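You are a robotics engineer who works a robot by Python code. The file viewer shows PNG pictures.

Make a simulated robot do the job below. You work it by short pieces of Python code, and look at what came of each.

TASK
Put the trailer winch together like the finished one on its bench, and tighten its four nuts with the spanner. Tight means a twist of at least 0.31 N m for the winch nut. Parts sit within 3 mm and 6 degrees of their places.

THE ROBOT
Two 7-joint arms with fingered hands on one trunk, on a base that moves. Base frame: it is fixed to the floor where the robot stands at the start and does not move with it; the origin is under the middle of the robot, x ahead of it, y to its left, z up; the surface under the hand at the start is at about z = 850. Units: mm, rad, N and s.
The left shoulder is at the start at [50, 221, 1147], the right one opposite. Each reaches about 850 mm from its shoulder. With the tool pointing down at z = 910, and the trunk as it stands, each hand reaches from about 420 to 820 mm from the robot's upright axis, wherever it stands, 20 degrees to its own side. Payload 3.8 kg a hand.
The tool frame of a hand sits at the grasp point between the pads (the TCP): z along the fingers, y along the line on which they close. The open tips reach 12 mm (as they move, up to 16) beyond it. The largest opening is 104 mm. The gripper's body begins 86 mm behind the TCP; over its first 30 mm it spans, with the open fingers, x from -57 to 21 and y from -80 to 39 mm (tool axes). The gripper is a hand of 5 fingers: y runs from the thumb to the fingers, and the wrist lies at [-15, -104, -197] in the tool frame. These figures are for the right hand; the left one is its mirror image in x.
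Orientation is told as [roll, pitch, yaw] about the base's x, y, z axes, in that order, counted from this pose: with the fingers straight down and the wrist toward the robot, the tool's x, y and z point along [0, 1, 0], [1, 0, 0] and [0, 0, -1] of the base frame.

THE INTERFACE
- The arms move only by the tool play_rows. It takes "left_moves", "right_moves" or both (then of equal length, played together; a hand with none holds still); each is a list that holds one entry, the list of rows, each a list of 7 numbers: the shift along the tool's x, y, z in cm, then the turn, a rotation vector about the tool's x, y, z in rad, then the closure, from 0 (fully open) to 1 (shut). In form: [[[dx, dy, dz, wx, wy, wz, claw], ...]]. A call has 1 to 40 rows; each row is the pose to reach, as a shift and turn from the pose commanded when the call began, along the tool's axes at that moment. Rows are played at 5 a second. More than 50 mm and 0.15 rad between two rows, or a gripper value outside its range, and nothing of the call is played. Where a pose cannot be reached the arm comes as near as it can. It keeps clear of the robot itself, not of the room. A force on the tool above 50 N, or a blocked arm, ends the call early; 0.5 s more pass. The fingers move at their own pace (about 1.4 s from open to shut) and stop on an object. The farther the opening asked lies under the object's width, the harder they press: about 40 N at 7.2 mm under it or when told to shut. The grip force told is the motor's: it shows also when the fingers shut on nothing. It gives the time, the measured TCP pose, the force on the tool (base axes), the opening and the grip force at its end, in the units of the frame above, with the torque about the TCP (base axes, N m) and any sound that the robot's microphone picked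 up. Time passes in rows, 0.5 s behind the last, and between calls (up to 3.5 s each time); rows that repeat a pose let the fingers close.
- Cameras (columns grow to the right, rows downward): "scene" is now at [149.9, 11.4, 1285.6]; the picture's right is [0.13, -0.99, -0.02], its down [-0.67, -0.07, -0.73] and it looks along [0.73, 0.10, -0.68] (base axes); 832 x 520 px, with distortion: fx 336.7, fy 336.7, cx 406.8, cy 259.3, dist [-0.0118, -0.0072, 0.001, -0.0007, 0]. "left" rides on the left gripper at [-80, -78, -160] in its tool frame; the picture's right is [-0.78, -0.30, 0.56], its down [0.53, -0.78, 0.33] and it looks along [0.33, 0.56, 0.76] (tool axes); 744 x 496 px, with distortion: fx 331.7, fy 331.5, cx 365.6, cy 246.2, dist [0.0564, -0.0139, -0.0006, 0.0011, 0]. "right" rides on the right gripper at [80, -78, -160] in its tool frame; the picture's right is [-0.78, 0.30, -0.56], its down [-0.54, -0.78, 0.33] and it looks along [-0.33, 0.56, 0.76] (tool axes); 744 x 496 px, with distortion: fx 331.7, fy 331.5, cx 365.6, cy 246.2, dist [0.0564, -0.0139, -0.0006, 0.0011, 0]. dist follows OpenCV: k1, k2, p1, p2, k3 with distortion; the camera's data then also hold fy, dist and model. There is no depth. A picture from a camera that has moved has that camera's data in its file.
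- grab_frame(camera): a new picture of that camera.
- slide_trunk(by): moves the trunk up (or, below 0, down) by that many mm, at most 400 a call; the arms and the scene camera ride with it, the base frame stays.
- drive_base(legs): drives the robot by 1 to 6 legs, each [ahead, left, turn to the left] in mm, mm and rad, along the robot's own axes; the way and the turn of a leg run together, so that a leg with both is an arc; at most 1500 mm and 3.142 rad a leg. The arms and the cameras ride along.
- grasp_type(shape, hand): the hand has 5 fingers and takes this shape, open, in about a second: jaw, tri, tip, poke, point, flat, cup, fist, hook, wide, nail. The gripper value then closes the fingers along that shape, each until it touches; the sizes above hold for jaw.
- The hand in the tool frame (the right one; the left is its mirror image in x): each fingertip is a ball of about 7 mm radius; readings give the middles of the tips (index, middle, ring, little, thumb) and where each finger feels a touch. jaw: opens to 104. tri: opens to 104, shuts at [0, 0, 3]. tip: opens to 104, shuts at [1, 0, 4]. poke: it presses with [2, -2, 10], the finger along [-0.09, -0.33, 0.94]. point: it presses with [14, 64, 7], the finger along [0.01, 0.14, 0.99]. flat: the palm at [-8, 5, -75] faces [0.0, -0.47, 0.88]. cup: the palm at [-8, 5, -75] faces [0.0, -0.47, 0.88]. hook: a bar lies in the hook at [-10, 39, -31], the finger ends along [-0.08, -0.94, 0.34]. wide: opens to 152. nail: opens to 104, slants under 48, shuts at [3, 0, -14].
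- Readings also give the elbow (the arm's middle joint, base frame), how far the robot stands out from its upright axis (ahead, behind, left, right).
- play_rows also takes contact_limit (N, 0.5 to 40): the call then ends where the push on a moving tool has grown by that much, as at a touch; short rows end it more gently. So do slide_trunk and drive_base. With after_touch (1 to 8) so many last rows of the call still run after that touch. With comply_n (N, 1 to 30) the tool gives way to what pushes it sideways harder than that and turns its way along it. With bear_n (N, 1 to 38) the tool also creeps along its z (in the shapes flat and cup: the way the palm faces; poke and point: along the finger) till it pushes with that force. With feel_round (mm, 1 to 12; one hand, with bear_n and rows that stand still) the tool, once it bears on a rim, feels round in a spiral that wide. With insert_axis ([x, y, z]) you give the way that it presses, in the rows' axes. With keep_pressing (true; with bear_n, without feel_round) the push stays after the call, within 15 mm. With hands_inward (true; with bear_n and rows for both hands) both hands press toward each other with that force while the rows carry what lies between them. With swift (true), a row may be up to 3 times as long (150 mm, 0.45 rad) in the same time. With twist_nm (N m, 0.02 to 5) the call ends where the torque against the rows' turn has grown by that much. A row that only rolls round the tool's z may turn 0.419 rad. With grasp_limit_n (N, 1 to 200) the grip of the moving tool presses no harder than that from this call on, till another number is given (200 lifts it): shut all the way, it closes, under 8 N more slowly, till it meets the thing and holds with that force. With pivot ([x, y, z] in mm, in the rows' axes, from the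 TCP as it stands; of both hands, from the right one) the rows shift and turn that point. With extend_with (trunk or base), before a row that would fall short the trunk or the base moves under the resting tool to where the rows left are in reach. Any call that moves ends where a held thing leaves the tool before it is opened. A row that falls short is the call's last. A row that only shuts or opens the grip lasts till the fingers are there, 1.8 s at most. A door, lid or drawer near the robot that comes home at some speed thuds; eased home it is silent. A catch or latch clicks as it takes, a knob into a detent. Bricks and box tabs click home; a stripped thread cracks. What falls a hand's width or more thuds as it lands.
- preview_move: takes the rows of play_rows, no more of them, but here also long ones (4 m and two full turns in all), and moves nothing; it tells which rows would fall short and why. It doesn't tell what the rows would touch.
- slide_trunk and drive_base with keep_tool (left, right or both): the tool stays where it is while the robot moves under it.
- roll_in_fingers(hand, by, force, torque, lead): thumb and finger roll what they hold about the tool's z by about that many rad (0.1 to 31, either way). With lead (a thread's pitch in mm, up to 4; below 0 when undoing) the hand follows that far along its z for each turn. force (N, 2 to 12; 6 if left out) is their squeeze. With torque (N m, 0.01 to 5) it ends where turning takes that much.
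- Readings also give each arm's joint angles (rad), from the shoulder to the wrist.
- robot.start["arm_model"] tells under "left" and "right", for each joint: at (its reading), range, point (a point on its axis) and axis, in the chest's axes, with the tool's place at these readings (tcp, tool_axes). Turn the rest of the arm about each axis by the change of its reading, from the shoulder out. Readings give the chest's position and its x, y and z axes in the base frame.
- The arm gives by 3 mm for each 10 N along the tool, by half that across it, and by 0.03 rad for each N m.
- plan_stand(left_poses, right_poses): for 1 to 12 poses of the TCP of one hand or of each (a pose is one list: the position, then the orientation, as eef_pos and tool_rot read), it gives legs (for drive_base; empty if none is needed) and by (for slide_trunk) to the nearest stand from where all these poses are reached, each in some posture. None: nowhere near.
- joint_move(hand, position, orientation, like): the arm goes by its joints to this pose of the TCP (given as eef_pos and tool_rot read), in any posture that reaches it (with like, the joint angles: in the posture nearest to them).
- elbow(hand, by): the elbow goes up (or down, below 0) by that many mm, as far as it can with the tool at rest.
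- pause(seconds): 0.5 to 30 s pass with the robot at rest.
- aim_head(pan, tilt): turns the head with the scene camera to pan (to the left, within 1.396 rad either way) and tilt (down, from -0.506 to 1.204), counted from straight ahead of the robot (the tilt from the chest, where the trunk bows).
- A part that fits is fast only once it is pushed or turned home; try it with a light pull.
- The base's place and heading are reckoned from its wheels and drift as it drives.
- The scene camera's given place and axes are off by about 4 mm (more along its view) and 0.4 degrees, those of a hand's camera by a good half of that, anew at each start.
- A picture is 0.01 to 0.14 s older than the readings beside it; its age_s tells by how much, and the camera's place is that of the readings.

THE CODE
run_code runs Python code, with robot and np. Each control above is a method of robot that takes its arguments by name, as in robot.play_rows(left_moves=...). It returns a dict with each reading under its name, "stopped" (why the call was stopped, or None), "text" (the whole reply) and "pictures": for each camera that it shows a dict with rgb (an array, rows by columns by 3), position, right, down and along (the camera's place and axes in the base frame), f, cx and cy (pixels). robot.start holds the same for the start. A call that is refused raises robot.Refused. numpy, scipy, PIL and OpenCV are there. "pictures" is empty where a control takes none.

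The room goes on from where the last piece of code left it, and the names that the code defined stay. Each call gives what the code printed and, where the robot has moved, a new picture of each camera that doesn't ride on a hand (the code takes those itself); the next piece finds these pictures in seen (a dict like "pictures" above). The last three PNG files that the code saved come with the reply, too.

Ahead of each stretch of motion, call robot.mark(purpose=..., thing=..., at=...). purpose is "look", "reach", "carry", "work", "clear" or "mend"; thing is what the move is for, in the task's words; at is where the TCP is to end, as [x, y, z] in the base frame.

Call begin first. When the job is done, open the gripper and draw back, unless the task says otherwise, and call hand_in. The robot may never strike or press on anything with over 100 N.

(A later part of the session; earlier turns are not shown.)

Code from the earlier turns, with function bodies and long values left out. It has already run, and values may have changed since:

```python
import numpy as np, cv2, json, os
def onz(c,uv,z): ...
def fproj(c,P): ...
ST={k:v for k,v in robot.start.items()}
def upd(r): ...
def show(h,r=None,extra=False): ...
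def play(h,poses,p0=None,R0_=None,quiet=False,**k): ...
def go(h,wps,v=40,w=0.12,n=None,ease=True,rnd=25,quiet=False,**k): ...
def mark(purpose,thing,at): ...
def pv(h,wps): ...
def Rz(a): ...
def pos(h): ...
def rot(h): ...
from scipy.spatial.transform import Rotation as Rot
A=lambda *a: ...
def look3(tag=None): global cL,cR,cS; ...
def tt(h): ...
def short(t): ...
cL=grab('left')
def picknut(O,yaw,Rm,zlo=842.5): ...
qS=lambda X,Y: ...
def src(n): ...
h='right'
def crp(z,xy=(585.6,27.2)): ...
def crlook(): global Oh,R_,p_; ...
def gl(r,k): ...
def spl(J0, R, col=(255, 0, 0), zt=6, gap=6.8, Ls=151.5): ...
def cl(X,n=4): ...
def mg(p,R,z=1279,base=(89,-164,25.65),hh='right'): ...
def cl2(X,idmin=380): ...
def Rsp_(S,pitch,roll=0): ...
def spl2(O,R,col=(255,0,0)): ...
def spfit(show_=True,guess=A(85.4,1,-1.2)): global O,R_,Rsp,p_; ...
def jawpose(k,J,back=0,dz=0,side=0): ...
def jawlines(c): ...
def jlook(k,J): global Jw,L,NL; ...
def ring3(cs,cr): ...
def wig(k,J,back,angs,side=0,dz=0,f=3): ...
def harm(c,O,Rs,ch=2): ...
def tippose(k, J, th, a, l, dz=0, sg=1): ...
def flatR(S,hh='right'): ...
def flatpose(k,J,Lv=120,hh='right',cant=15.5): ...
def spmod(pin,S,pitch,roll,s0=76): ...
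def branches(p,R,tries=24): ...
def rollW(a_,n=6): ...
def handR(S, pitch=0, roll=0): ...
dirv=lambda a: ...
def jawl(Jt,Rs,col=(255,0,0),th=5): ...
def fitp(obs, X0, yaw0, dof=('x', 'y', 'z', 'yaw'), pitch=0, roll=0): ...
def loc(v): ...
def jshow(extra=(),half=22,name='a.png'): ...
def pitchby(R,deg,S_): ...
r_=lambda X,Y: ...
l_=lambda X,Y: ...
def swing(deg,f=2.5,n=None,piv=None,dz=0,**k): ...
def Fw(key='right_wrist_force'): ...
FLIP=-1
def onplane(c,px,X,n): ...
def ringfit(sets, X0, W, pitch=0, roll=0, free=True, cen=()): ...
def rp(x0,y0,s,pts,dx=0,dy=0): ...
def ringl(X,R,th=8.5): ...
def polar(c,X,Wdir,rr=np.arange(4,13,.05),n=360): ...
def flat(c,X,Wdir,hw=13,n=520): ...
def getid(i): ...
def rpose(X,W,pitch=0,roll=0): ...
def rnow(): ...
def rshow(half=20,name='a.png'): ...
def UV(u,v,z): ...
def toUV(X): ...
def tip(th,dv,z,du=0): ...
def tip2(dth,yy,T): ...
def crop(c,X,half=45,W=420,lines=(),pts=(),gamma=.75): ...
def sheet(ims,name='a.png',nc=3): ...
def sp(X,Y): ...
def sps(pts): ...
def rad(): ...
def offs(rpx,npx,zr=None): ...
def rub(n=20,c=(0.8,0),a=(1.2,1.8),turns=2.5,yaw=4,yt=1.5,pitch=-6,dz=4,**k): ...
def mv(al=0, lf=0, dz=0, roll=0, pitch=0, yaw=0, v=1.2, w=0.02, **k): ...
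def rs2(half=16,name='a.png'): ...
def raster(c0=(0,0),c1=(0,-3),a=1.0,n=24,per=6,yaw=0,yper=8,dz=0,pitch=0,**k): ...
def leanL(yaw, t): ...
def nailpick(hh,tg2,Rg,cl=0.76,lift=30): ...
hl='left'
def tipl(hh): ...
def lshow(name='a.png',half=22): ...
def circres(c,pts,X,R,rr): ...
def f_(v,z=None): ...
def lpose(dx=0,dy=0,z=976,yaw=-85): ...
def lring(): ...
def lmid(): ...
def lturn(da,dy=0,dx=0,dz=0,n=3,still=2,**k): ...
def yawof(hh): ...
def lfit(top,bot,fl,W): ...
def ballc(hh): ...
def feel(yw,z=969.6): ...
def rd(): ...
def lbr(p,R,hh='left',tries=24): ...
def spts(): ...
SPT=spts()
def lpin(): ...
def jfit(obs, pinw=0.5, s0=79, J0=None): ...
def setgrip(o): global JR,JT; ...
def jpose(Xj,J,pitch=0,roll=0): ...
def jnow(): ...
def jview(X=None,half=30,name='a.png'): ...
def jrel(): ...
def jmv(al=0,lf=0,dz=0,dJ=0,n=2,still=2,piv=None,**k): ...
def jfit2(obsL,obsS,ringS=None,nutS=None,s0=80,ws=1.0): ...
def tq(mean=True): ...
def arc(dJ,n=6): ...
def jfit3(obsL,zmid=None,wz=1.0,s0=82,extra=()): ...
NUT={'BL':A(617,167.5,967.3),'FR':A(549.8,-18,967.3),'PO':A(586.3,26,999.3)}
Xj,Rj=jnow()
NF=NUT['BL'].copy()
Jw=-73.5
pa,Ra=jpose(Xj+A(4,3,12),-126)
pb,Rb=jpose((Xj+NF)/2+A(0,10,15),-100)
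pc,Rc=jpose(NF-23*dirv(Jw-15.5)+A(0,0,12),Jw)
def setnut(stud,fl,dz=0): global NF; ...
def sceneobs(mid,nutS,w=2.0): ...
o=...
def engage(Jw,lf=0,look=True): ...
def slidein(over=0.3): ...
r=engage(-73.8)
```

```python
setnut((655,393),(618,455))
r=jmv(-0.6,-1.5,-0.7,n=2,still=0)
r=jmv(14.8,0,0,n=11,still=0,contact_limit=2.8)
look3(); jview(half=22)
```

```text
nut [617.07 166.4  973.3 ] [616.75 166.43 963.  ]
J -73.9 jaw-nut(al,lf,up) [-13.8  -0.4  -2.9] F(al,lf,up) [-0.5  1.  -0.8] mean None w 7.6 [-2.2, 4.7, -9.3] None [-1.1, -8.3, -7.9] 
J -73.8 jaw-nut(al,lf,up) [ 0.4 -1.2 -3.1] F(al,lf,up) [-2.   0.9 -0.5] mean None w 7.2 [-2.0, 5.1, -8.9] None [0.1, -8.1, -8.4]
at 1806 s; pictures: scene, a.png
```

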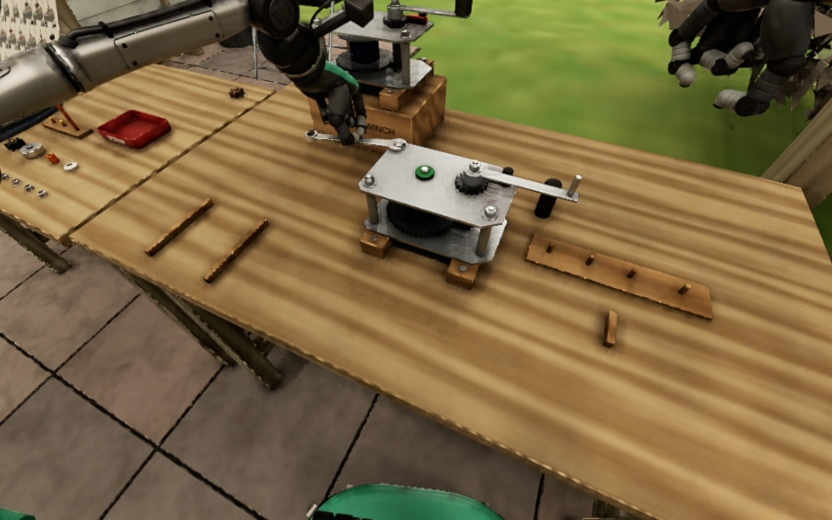

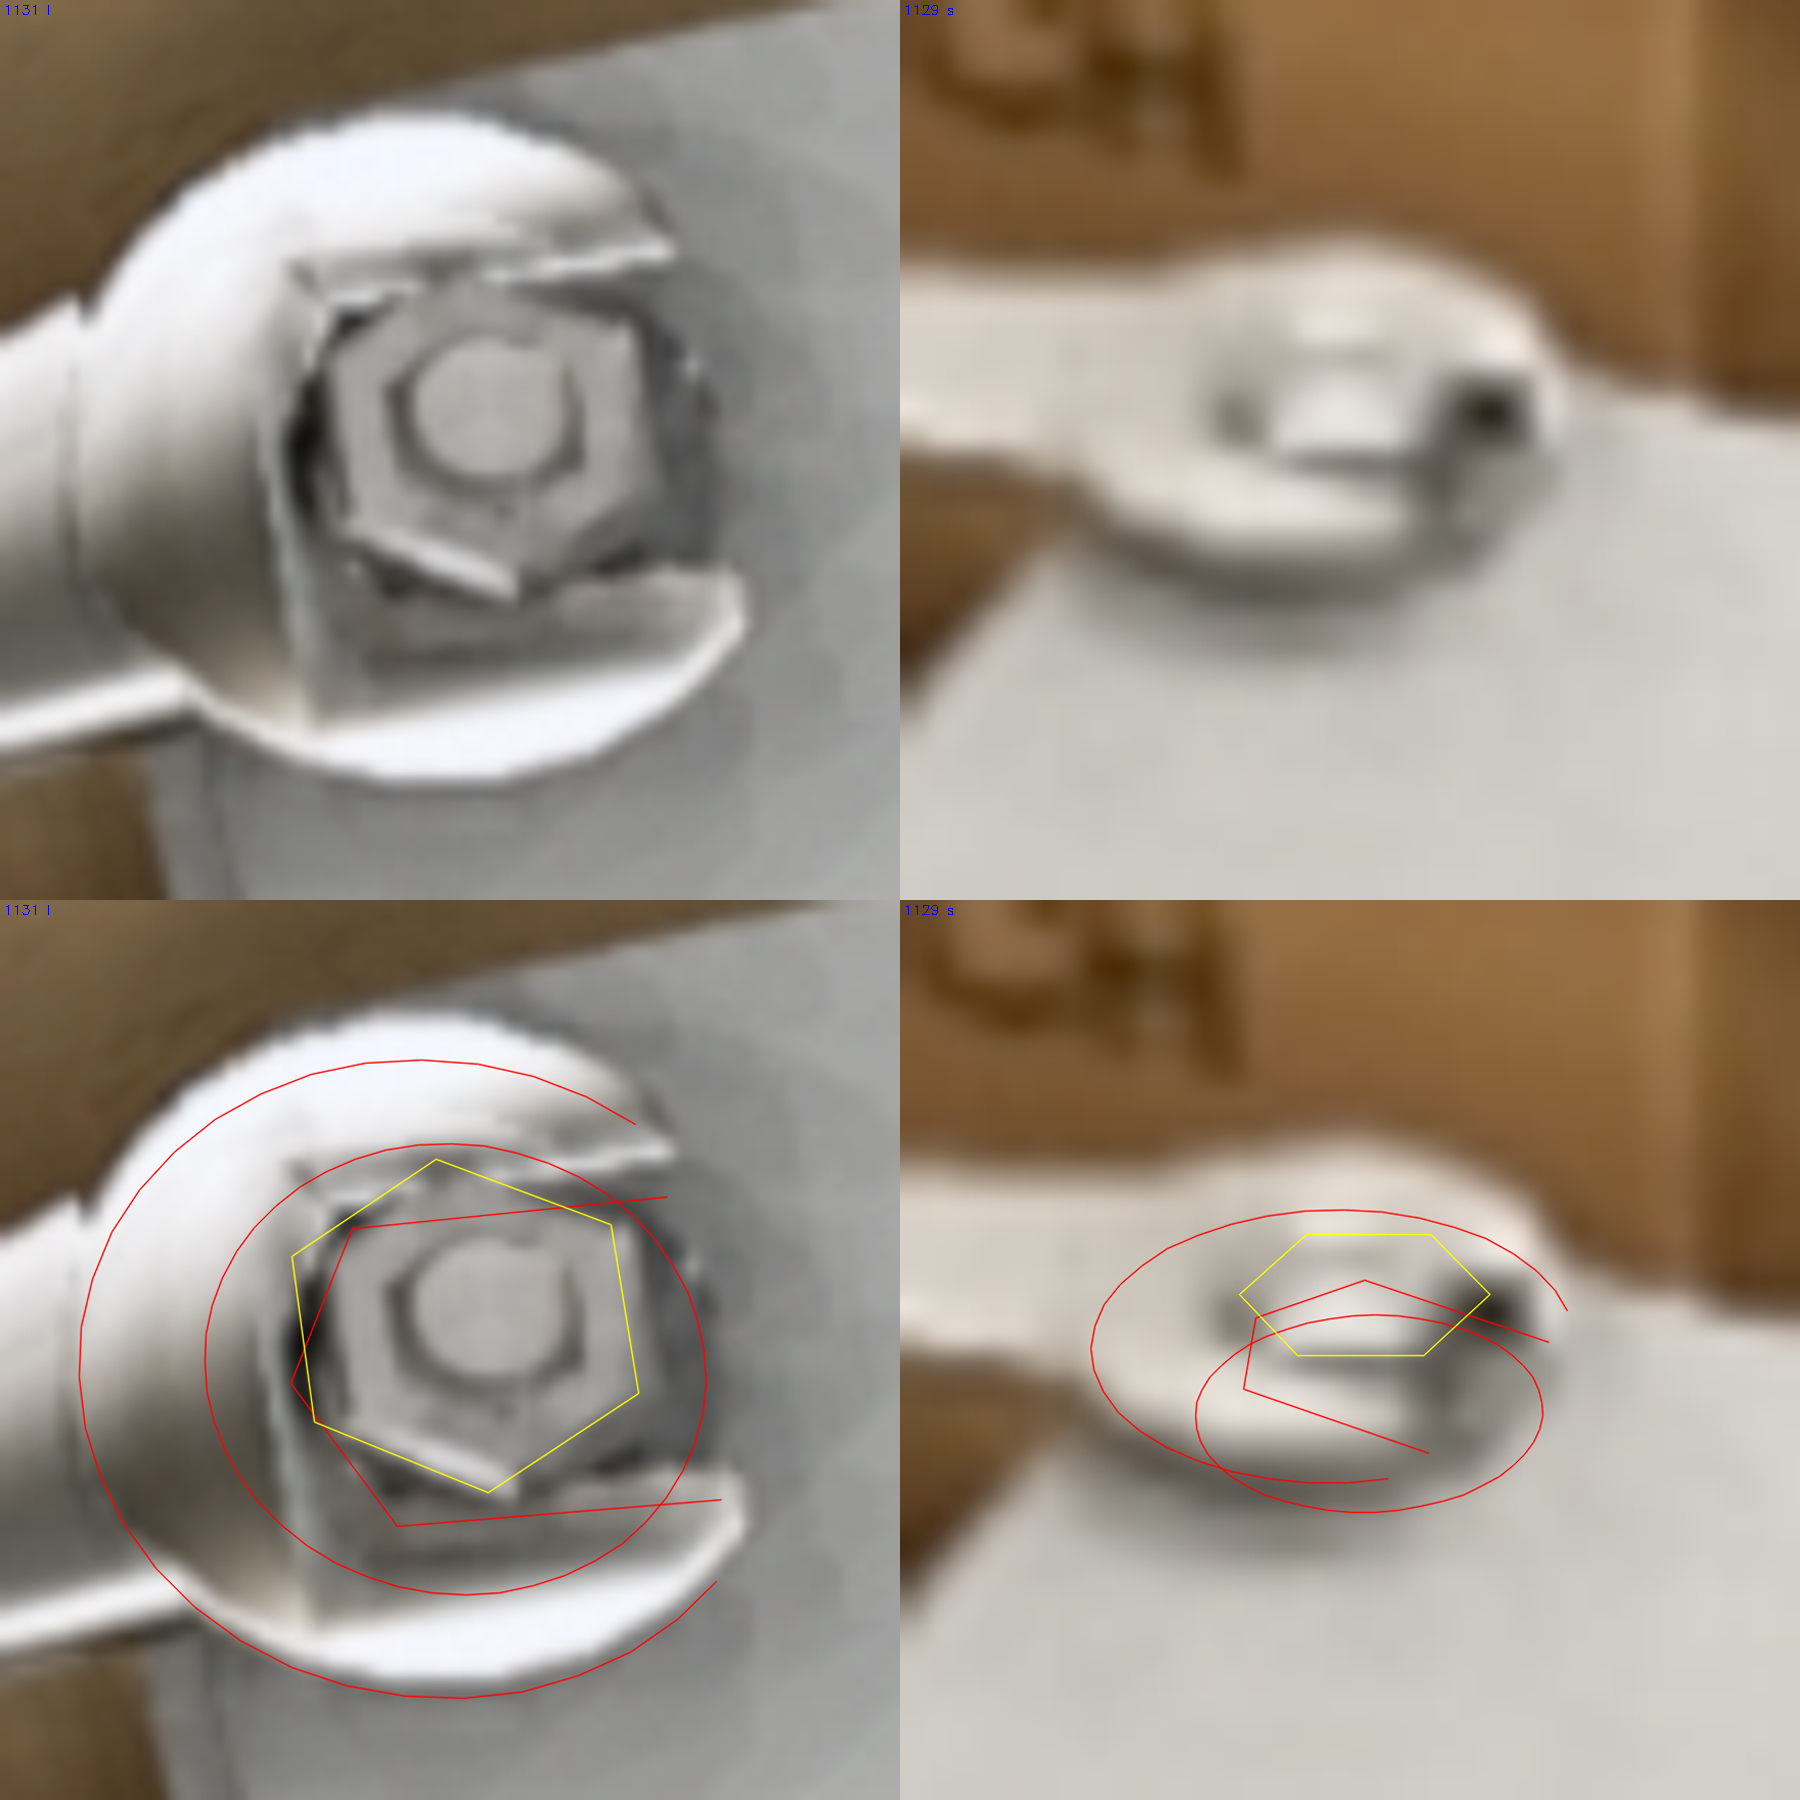

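```python
NF=A(616.6,165.6,967.3)
def stroke(dJ,lean=0,dz=0,al=0,step=3.2,still=3,dry=False,**k):
    p=pos(hl); R=rot(hl); pin=lpin(); Xj,Rj=jnow(); J0=np.degrees(np.arctan2(Rj[1,0],Rj[0,0])); n=int(np.ceil(abs(dJ)/step))+2
    wv=np.ones(n); wv[0]=.5; wv[-1]=.35; wv[-2]=.7; fs=np.cumsum(wv)/wv.sum(); rows=[]
    for f in fs:
        Ln=Rot.from_rotvec(dirv(J0+90)*np.radians(lean*f)).as_matrix(); Z=Rz(np.radians(dJ*f))
        q=pin+Ln@(p-pin)+f*al*dirv(J0)
        rows.append((NF+Z@(q-NF)+A(0,0,dz*min(1,3*f)),Z@Ln@R,1))
    if dry: return short(pv(hl,[(a,b) for a,b,c in rows]))
    mark('work','winch nut',rows[-1][0])
    r=play(hl,rows+[rows[-1]]*still,quiet=True,**k)
    print(jrel(),'torque',tq(bool(still and not r['stopped'])),'w',ST['left_gripper_width'],tt(hl),(r['stopped'] or '')[:90]); return r
print(stroke(-42,0,2,dry=True)); print(stroke(-47,7,2,dry=True))
```

```text
every row is in reach
every row is in reach
at 1806 s; pictures: scene
```

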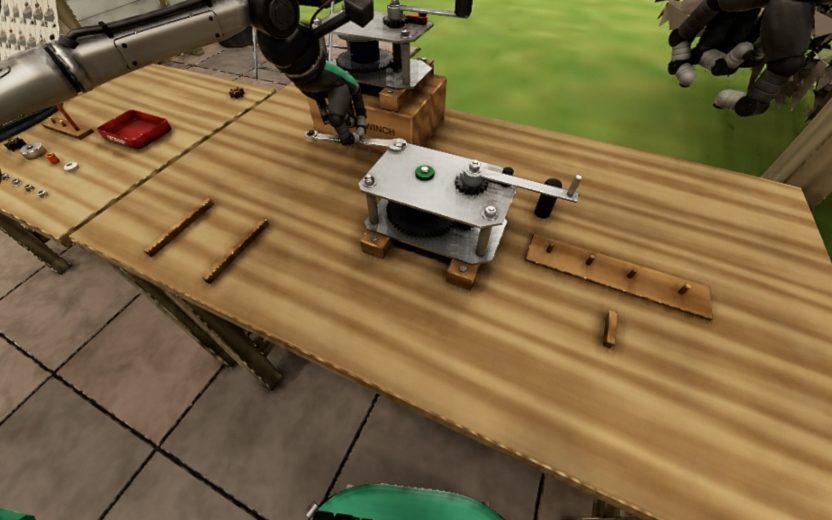

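```python
r=stroke(-46,5,2,al=-0.3,contact_limit=8)
look3(); jview(X=NF,half=25); print(ST['left_joint angles'])
```

```text
J -119.6 jaw-nut(al,lf,up) [-0.7 -0.9 -6.2] F(al,lf,up) [-1.4 -1.8 -1.6] torque (0.194, 0.173) w 7.2 [0.5, 3.5, -9.6] None [-0.8, -9.5, -7.0] 
[1.745, 0.052, -1.433, 0.199, 1.838, -1.384, -0.681]
at 1810 s; pictures: scene, a.png
```

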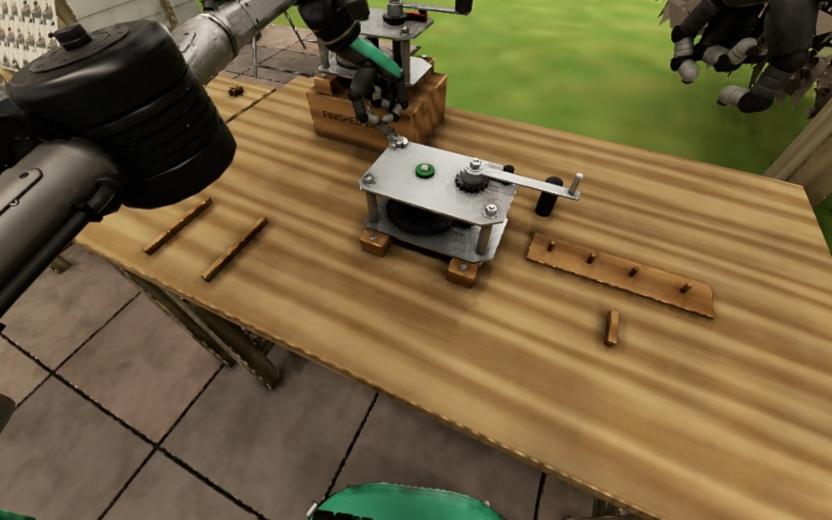

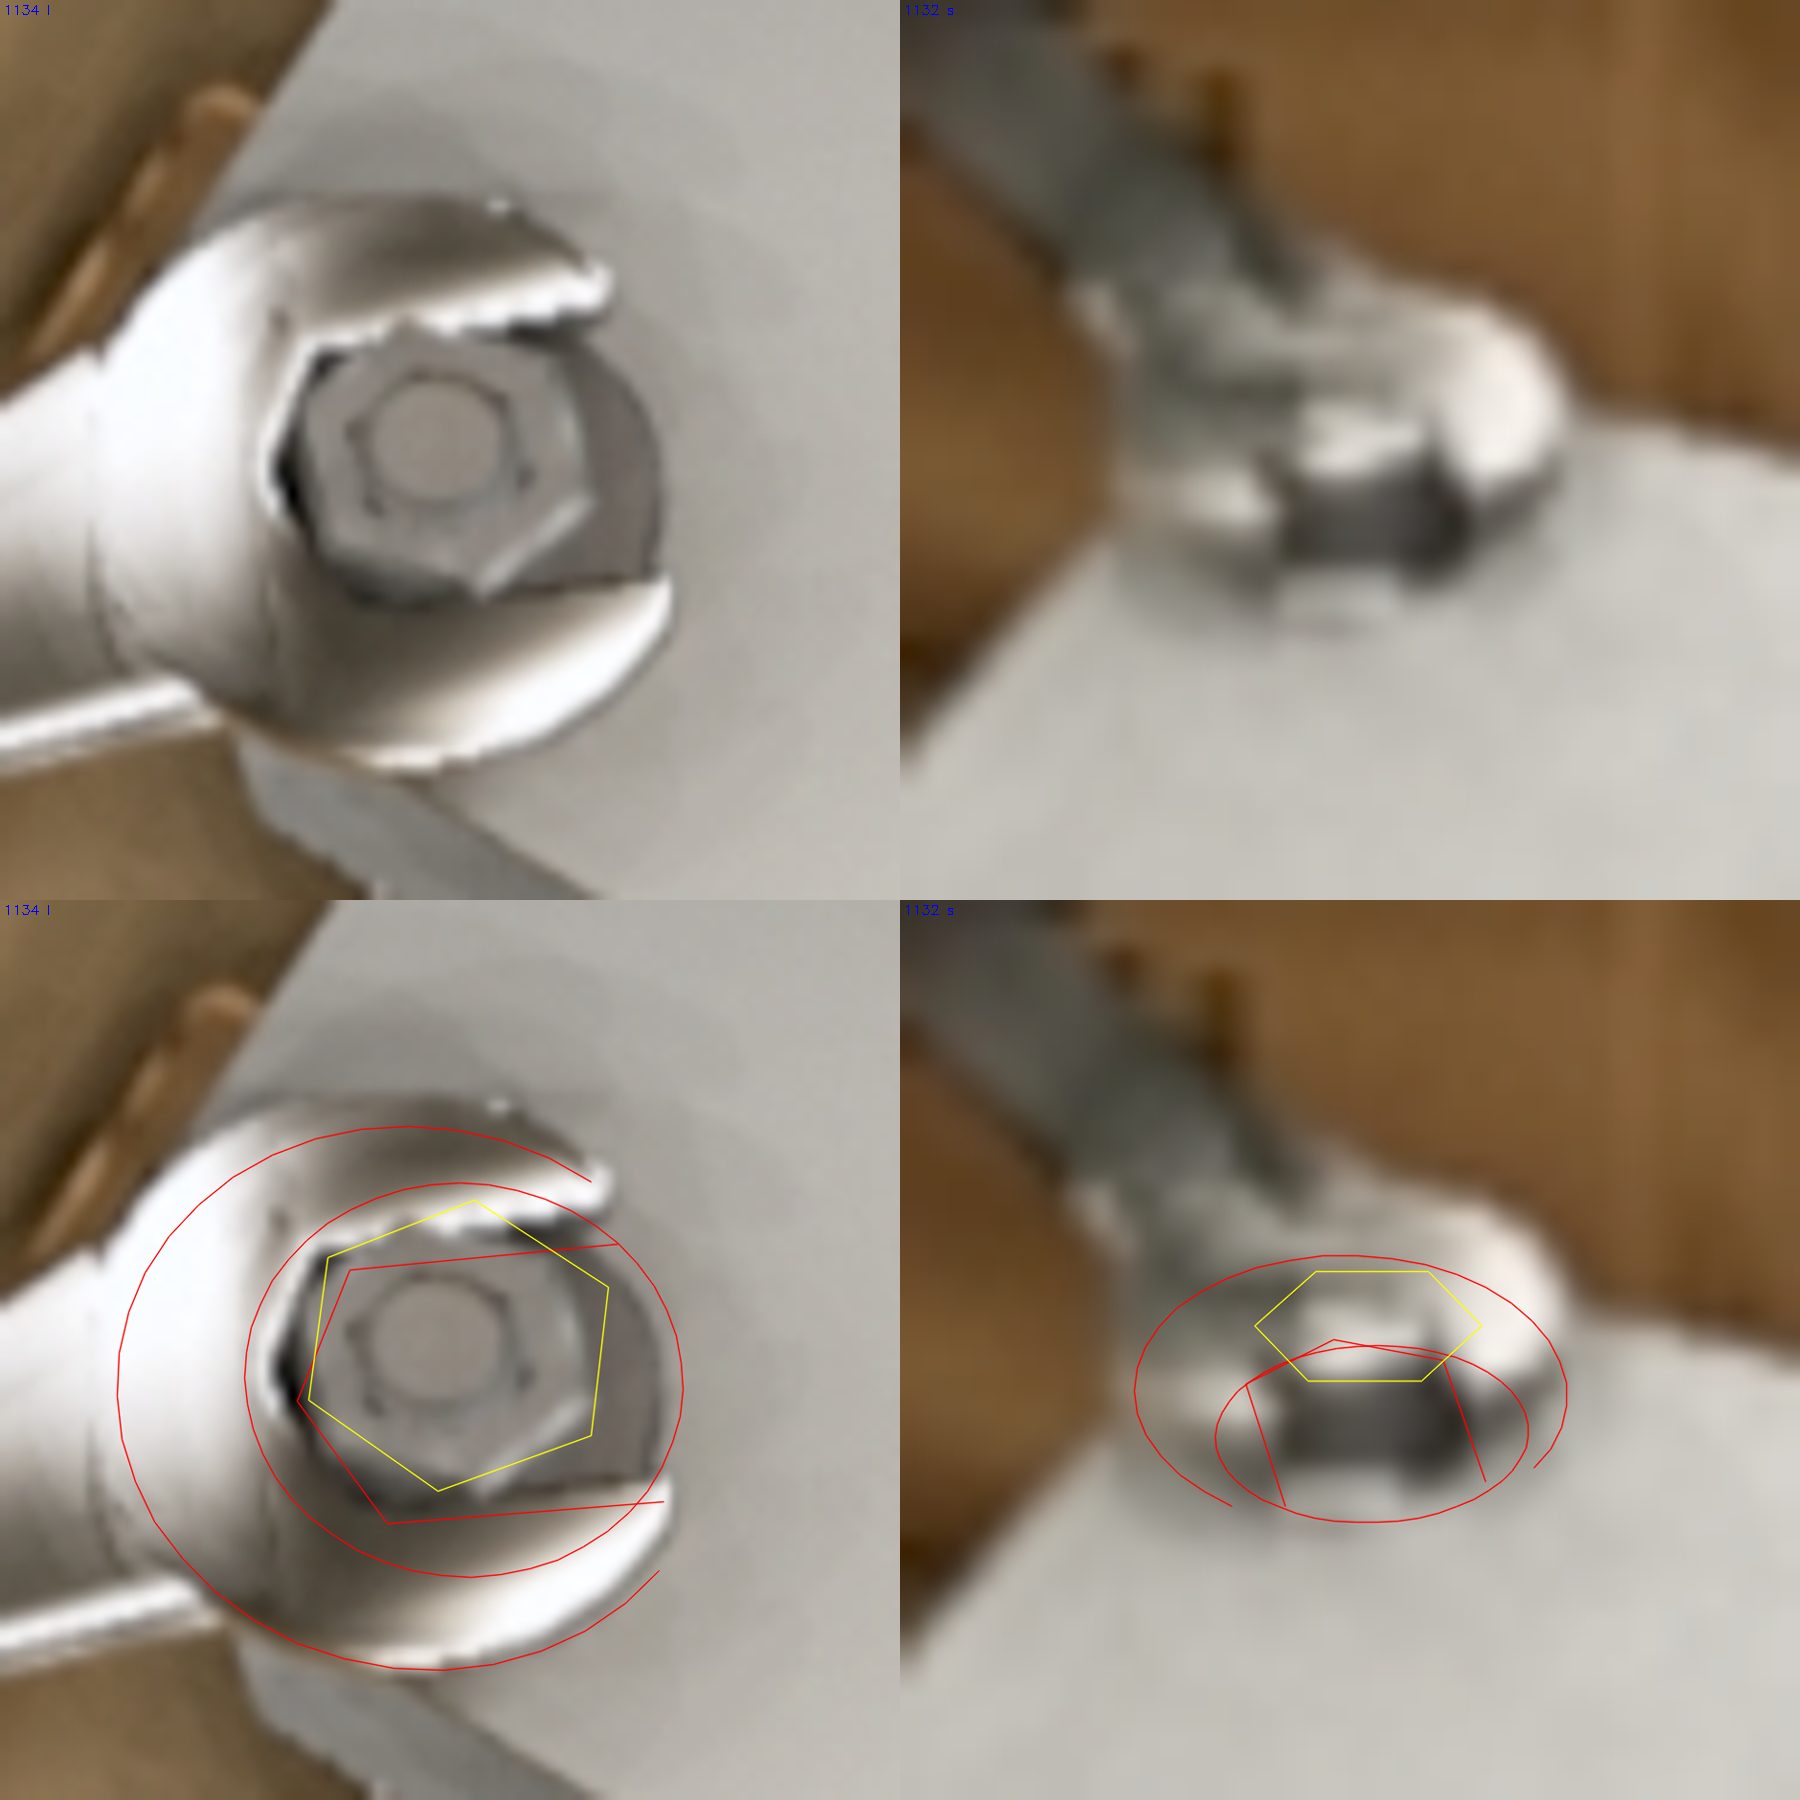

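```python
mark('work','winch nut',pos(hl)-20*dirv(-135))
r=jmv(0,0,0,dJ=3.5,n=2,still=2); print(tq())
if abs(tq()[1])>0.06: r=jmv(0,0,0,dJ=2*np.sign(tq()[1]),n=2,still=2); print(tq())
r=jmv(-14,0,0.5,n=6,still=0,contact_limit=3)
look3(); jview(X=NF-6*dirv(-131),half=28)
```

```text
J -115.9 jaw-nut(al,lf,up) [-0.8 -1.3 -5.7] F(al,lf,up) [-1.1  0.1 -1. ] mean [-2.1 -0.6 -0.8] w 7.2 [-1.1, 4.0, -8.9] None [-2.6, -8.8, -7.6] 
(-0.02, 0.002)
J -116.0 jaw-nut(al,lf,up) [-8.2 -2.6 -7.3] F(al,lf,up) [ 0.3 -0.2 -2.3] mean None w 7.3 [-0.6, 3.6, -10.1] None [-2.7, -8.2, -8.3]
at 1813 s; pictures: scene, a.png
```

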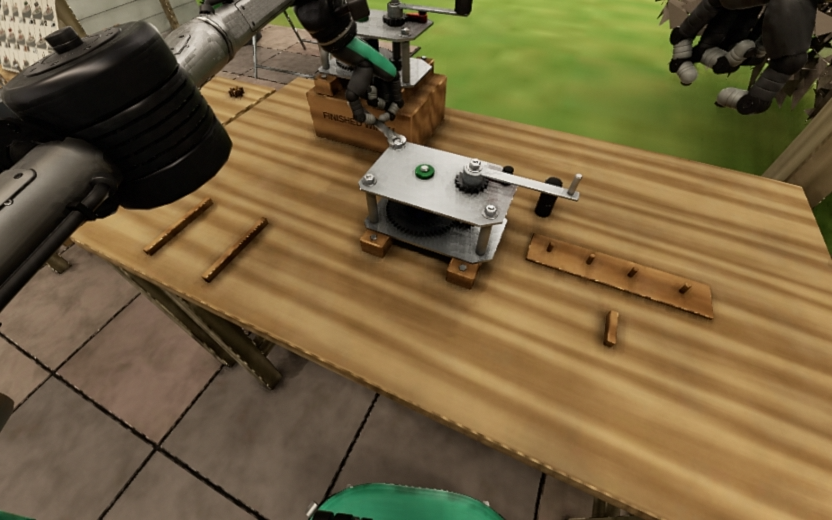

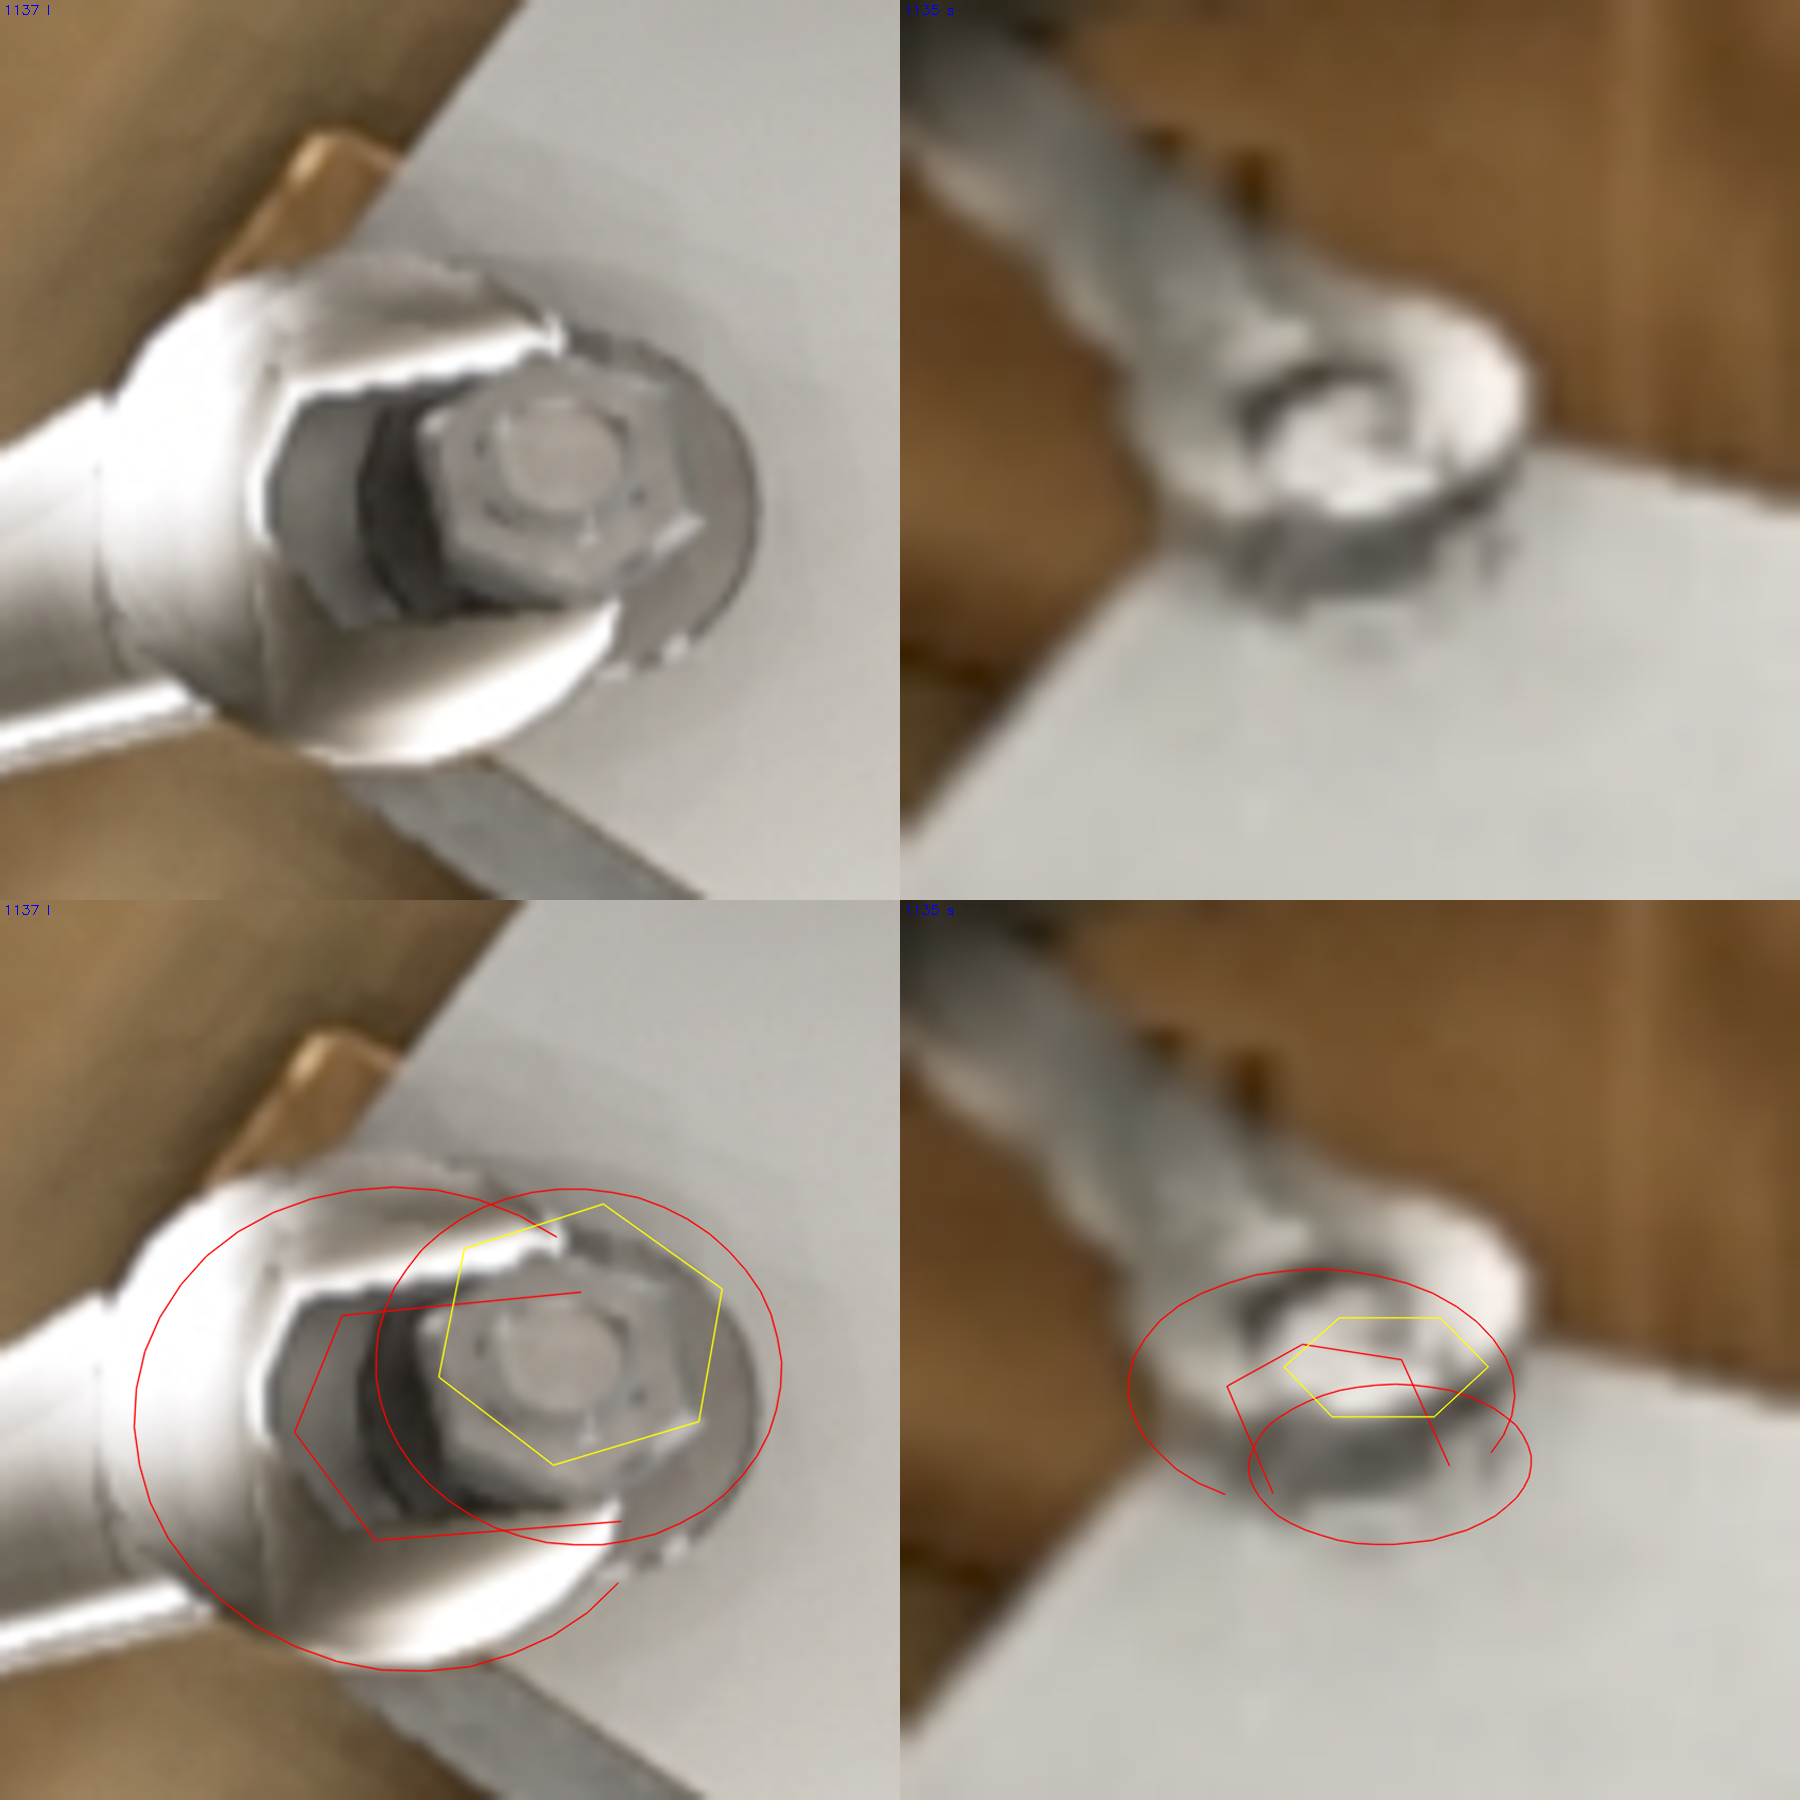

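```python
o=jfit3([(560,345,'tipL'),(290,388,'inL'),(253,500,'throat'),(345,628,'inR'),(617,602,'tipR')],zmid=967.5,wz=2,s0=84); setgrip(o); print(jrel())
Xj,Rj=jnow(); J0=np.degrees(np.arctan2(Rj[1,0],Rj[0,0])); Jn=0.5-42.5
Jw=J0+60; R0_=rot(hl)
pa=pos(hl)+A(-1,-1,13); pb,Rb=jpose(NF-17*dirv(J0+30-15.5)+A(0,0,14),J0+30); pc,Rc=jpose(NF-22*dirv(Jw-15.5)+A(0,0,7),Jw)
r=go(hl,[(pos(hl)+A(0,0,6),R0_,1),(pa,R0_,1),(pb,Rb,1),(pc,Rc,1)],v=9,w=0.07,rnd=4); print(jrel())
look3(); jview(half=28)
```

```text
J -114.9 pitch 0.8 roll 3.2 s 85.7 jaw centre [621.2 174.  967.7] res [-0.6  0.7  1.9 -0.2  0.9  1.3  0.  -0.7 -1.9 -1.   0.2 -0.4 -0.   0.5  0.4]
J -114.9 jaw-nut(al,lf,up) [-9.4 -2.   0.4] F(al,lf,up) [ 0.3 -0.2 -2.3]
left t 1816.8 pos [585.6, 255.1, 966.5] rot [-8.  15.1 40.6] F [-0.3, 0.4, -0.8] T [0.02, 0.0, 0.0] w 7.9 g 5.0 stopped None
   | left_touch: [[-1.4, 5.3, -9.0], -, -, -, [-2.7, -8.0, -7.4]]
   | left joints allow a turn about the tool's z of: [1.745, -1.396]
J -55.0 jaw-nut(al,lf,up) [-22.2   1.5   8.3] F(al,lf,up) [-0.5 -0.1 -0.8]
at 1817 s; pictures: scene, a.png
```

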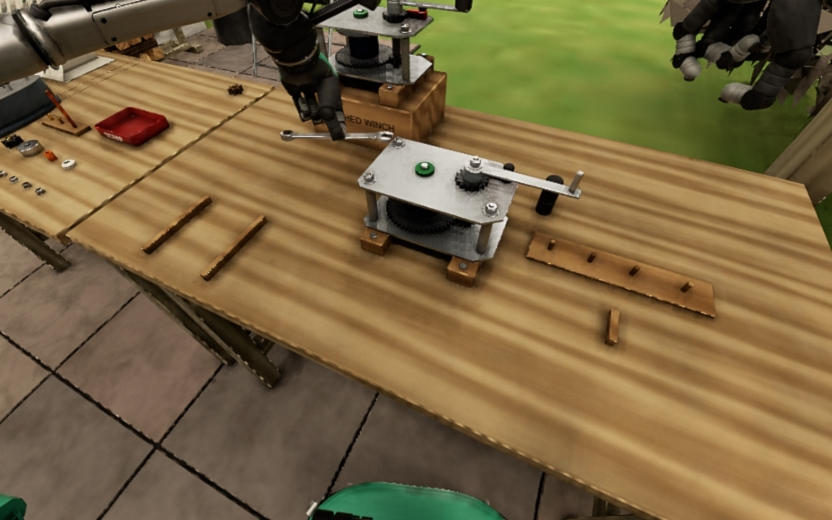

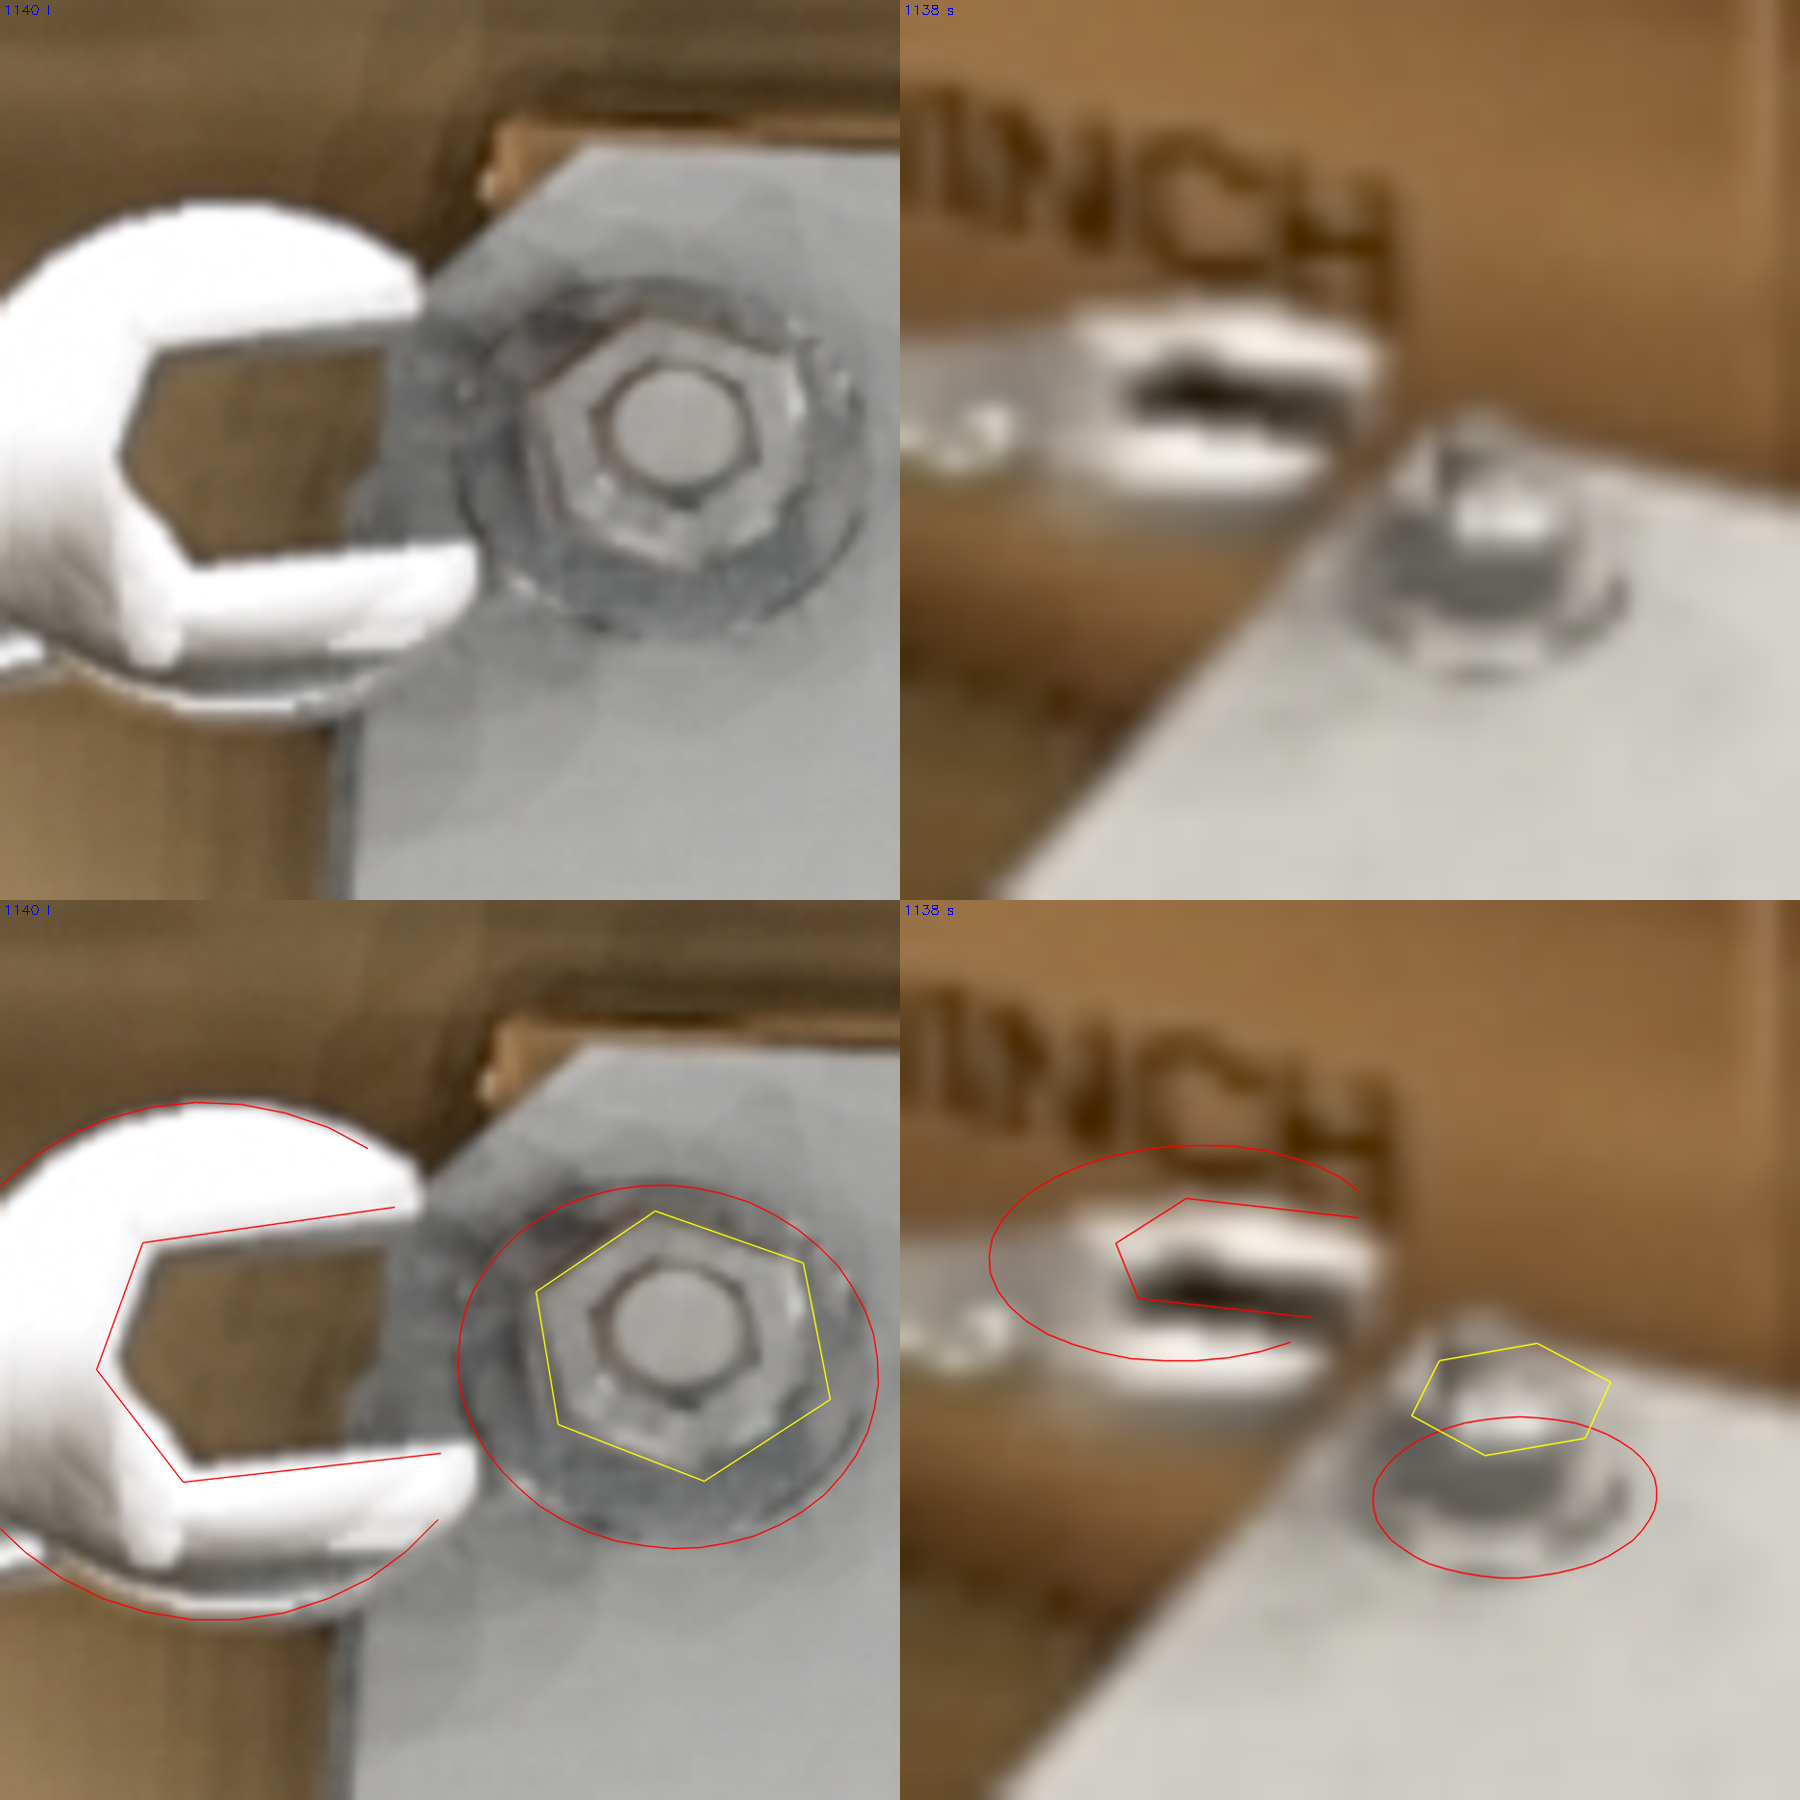

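```python
look3(); jview(half=28); print(jrel(), NF, Jn, FLIP, SPT)
from PIL import Image
Image.fromarray(cS['rgb']).save('b.png'); Image.fromarray(cL['rgb']).save('c.png')
```

```text
J -55.0 jaw-nut(al,lf,up) [-22.2   1.5   8.3] F(al,lf,up) [-0.5 -0.1 -0.8] [616.6 165.6 967.3] -42.0 -1 {'tipL': array([163.29,   1.35,  -1.2 ]), 'inL': array([150.76,   4.82,  -1.2 ]), 'throat': array([145.57,  -0.8 ,  -1.2 ]), 'inR': array([147.13,  -8.28,  -1.2 ]), 'tipR': array([159.66, -11.76,  -1.2 ])}
at 1817 s; pictures: a.png, b.png, c.png
```

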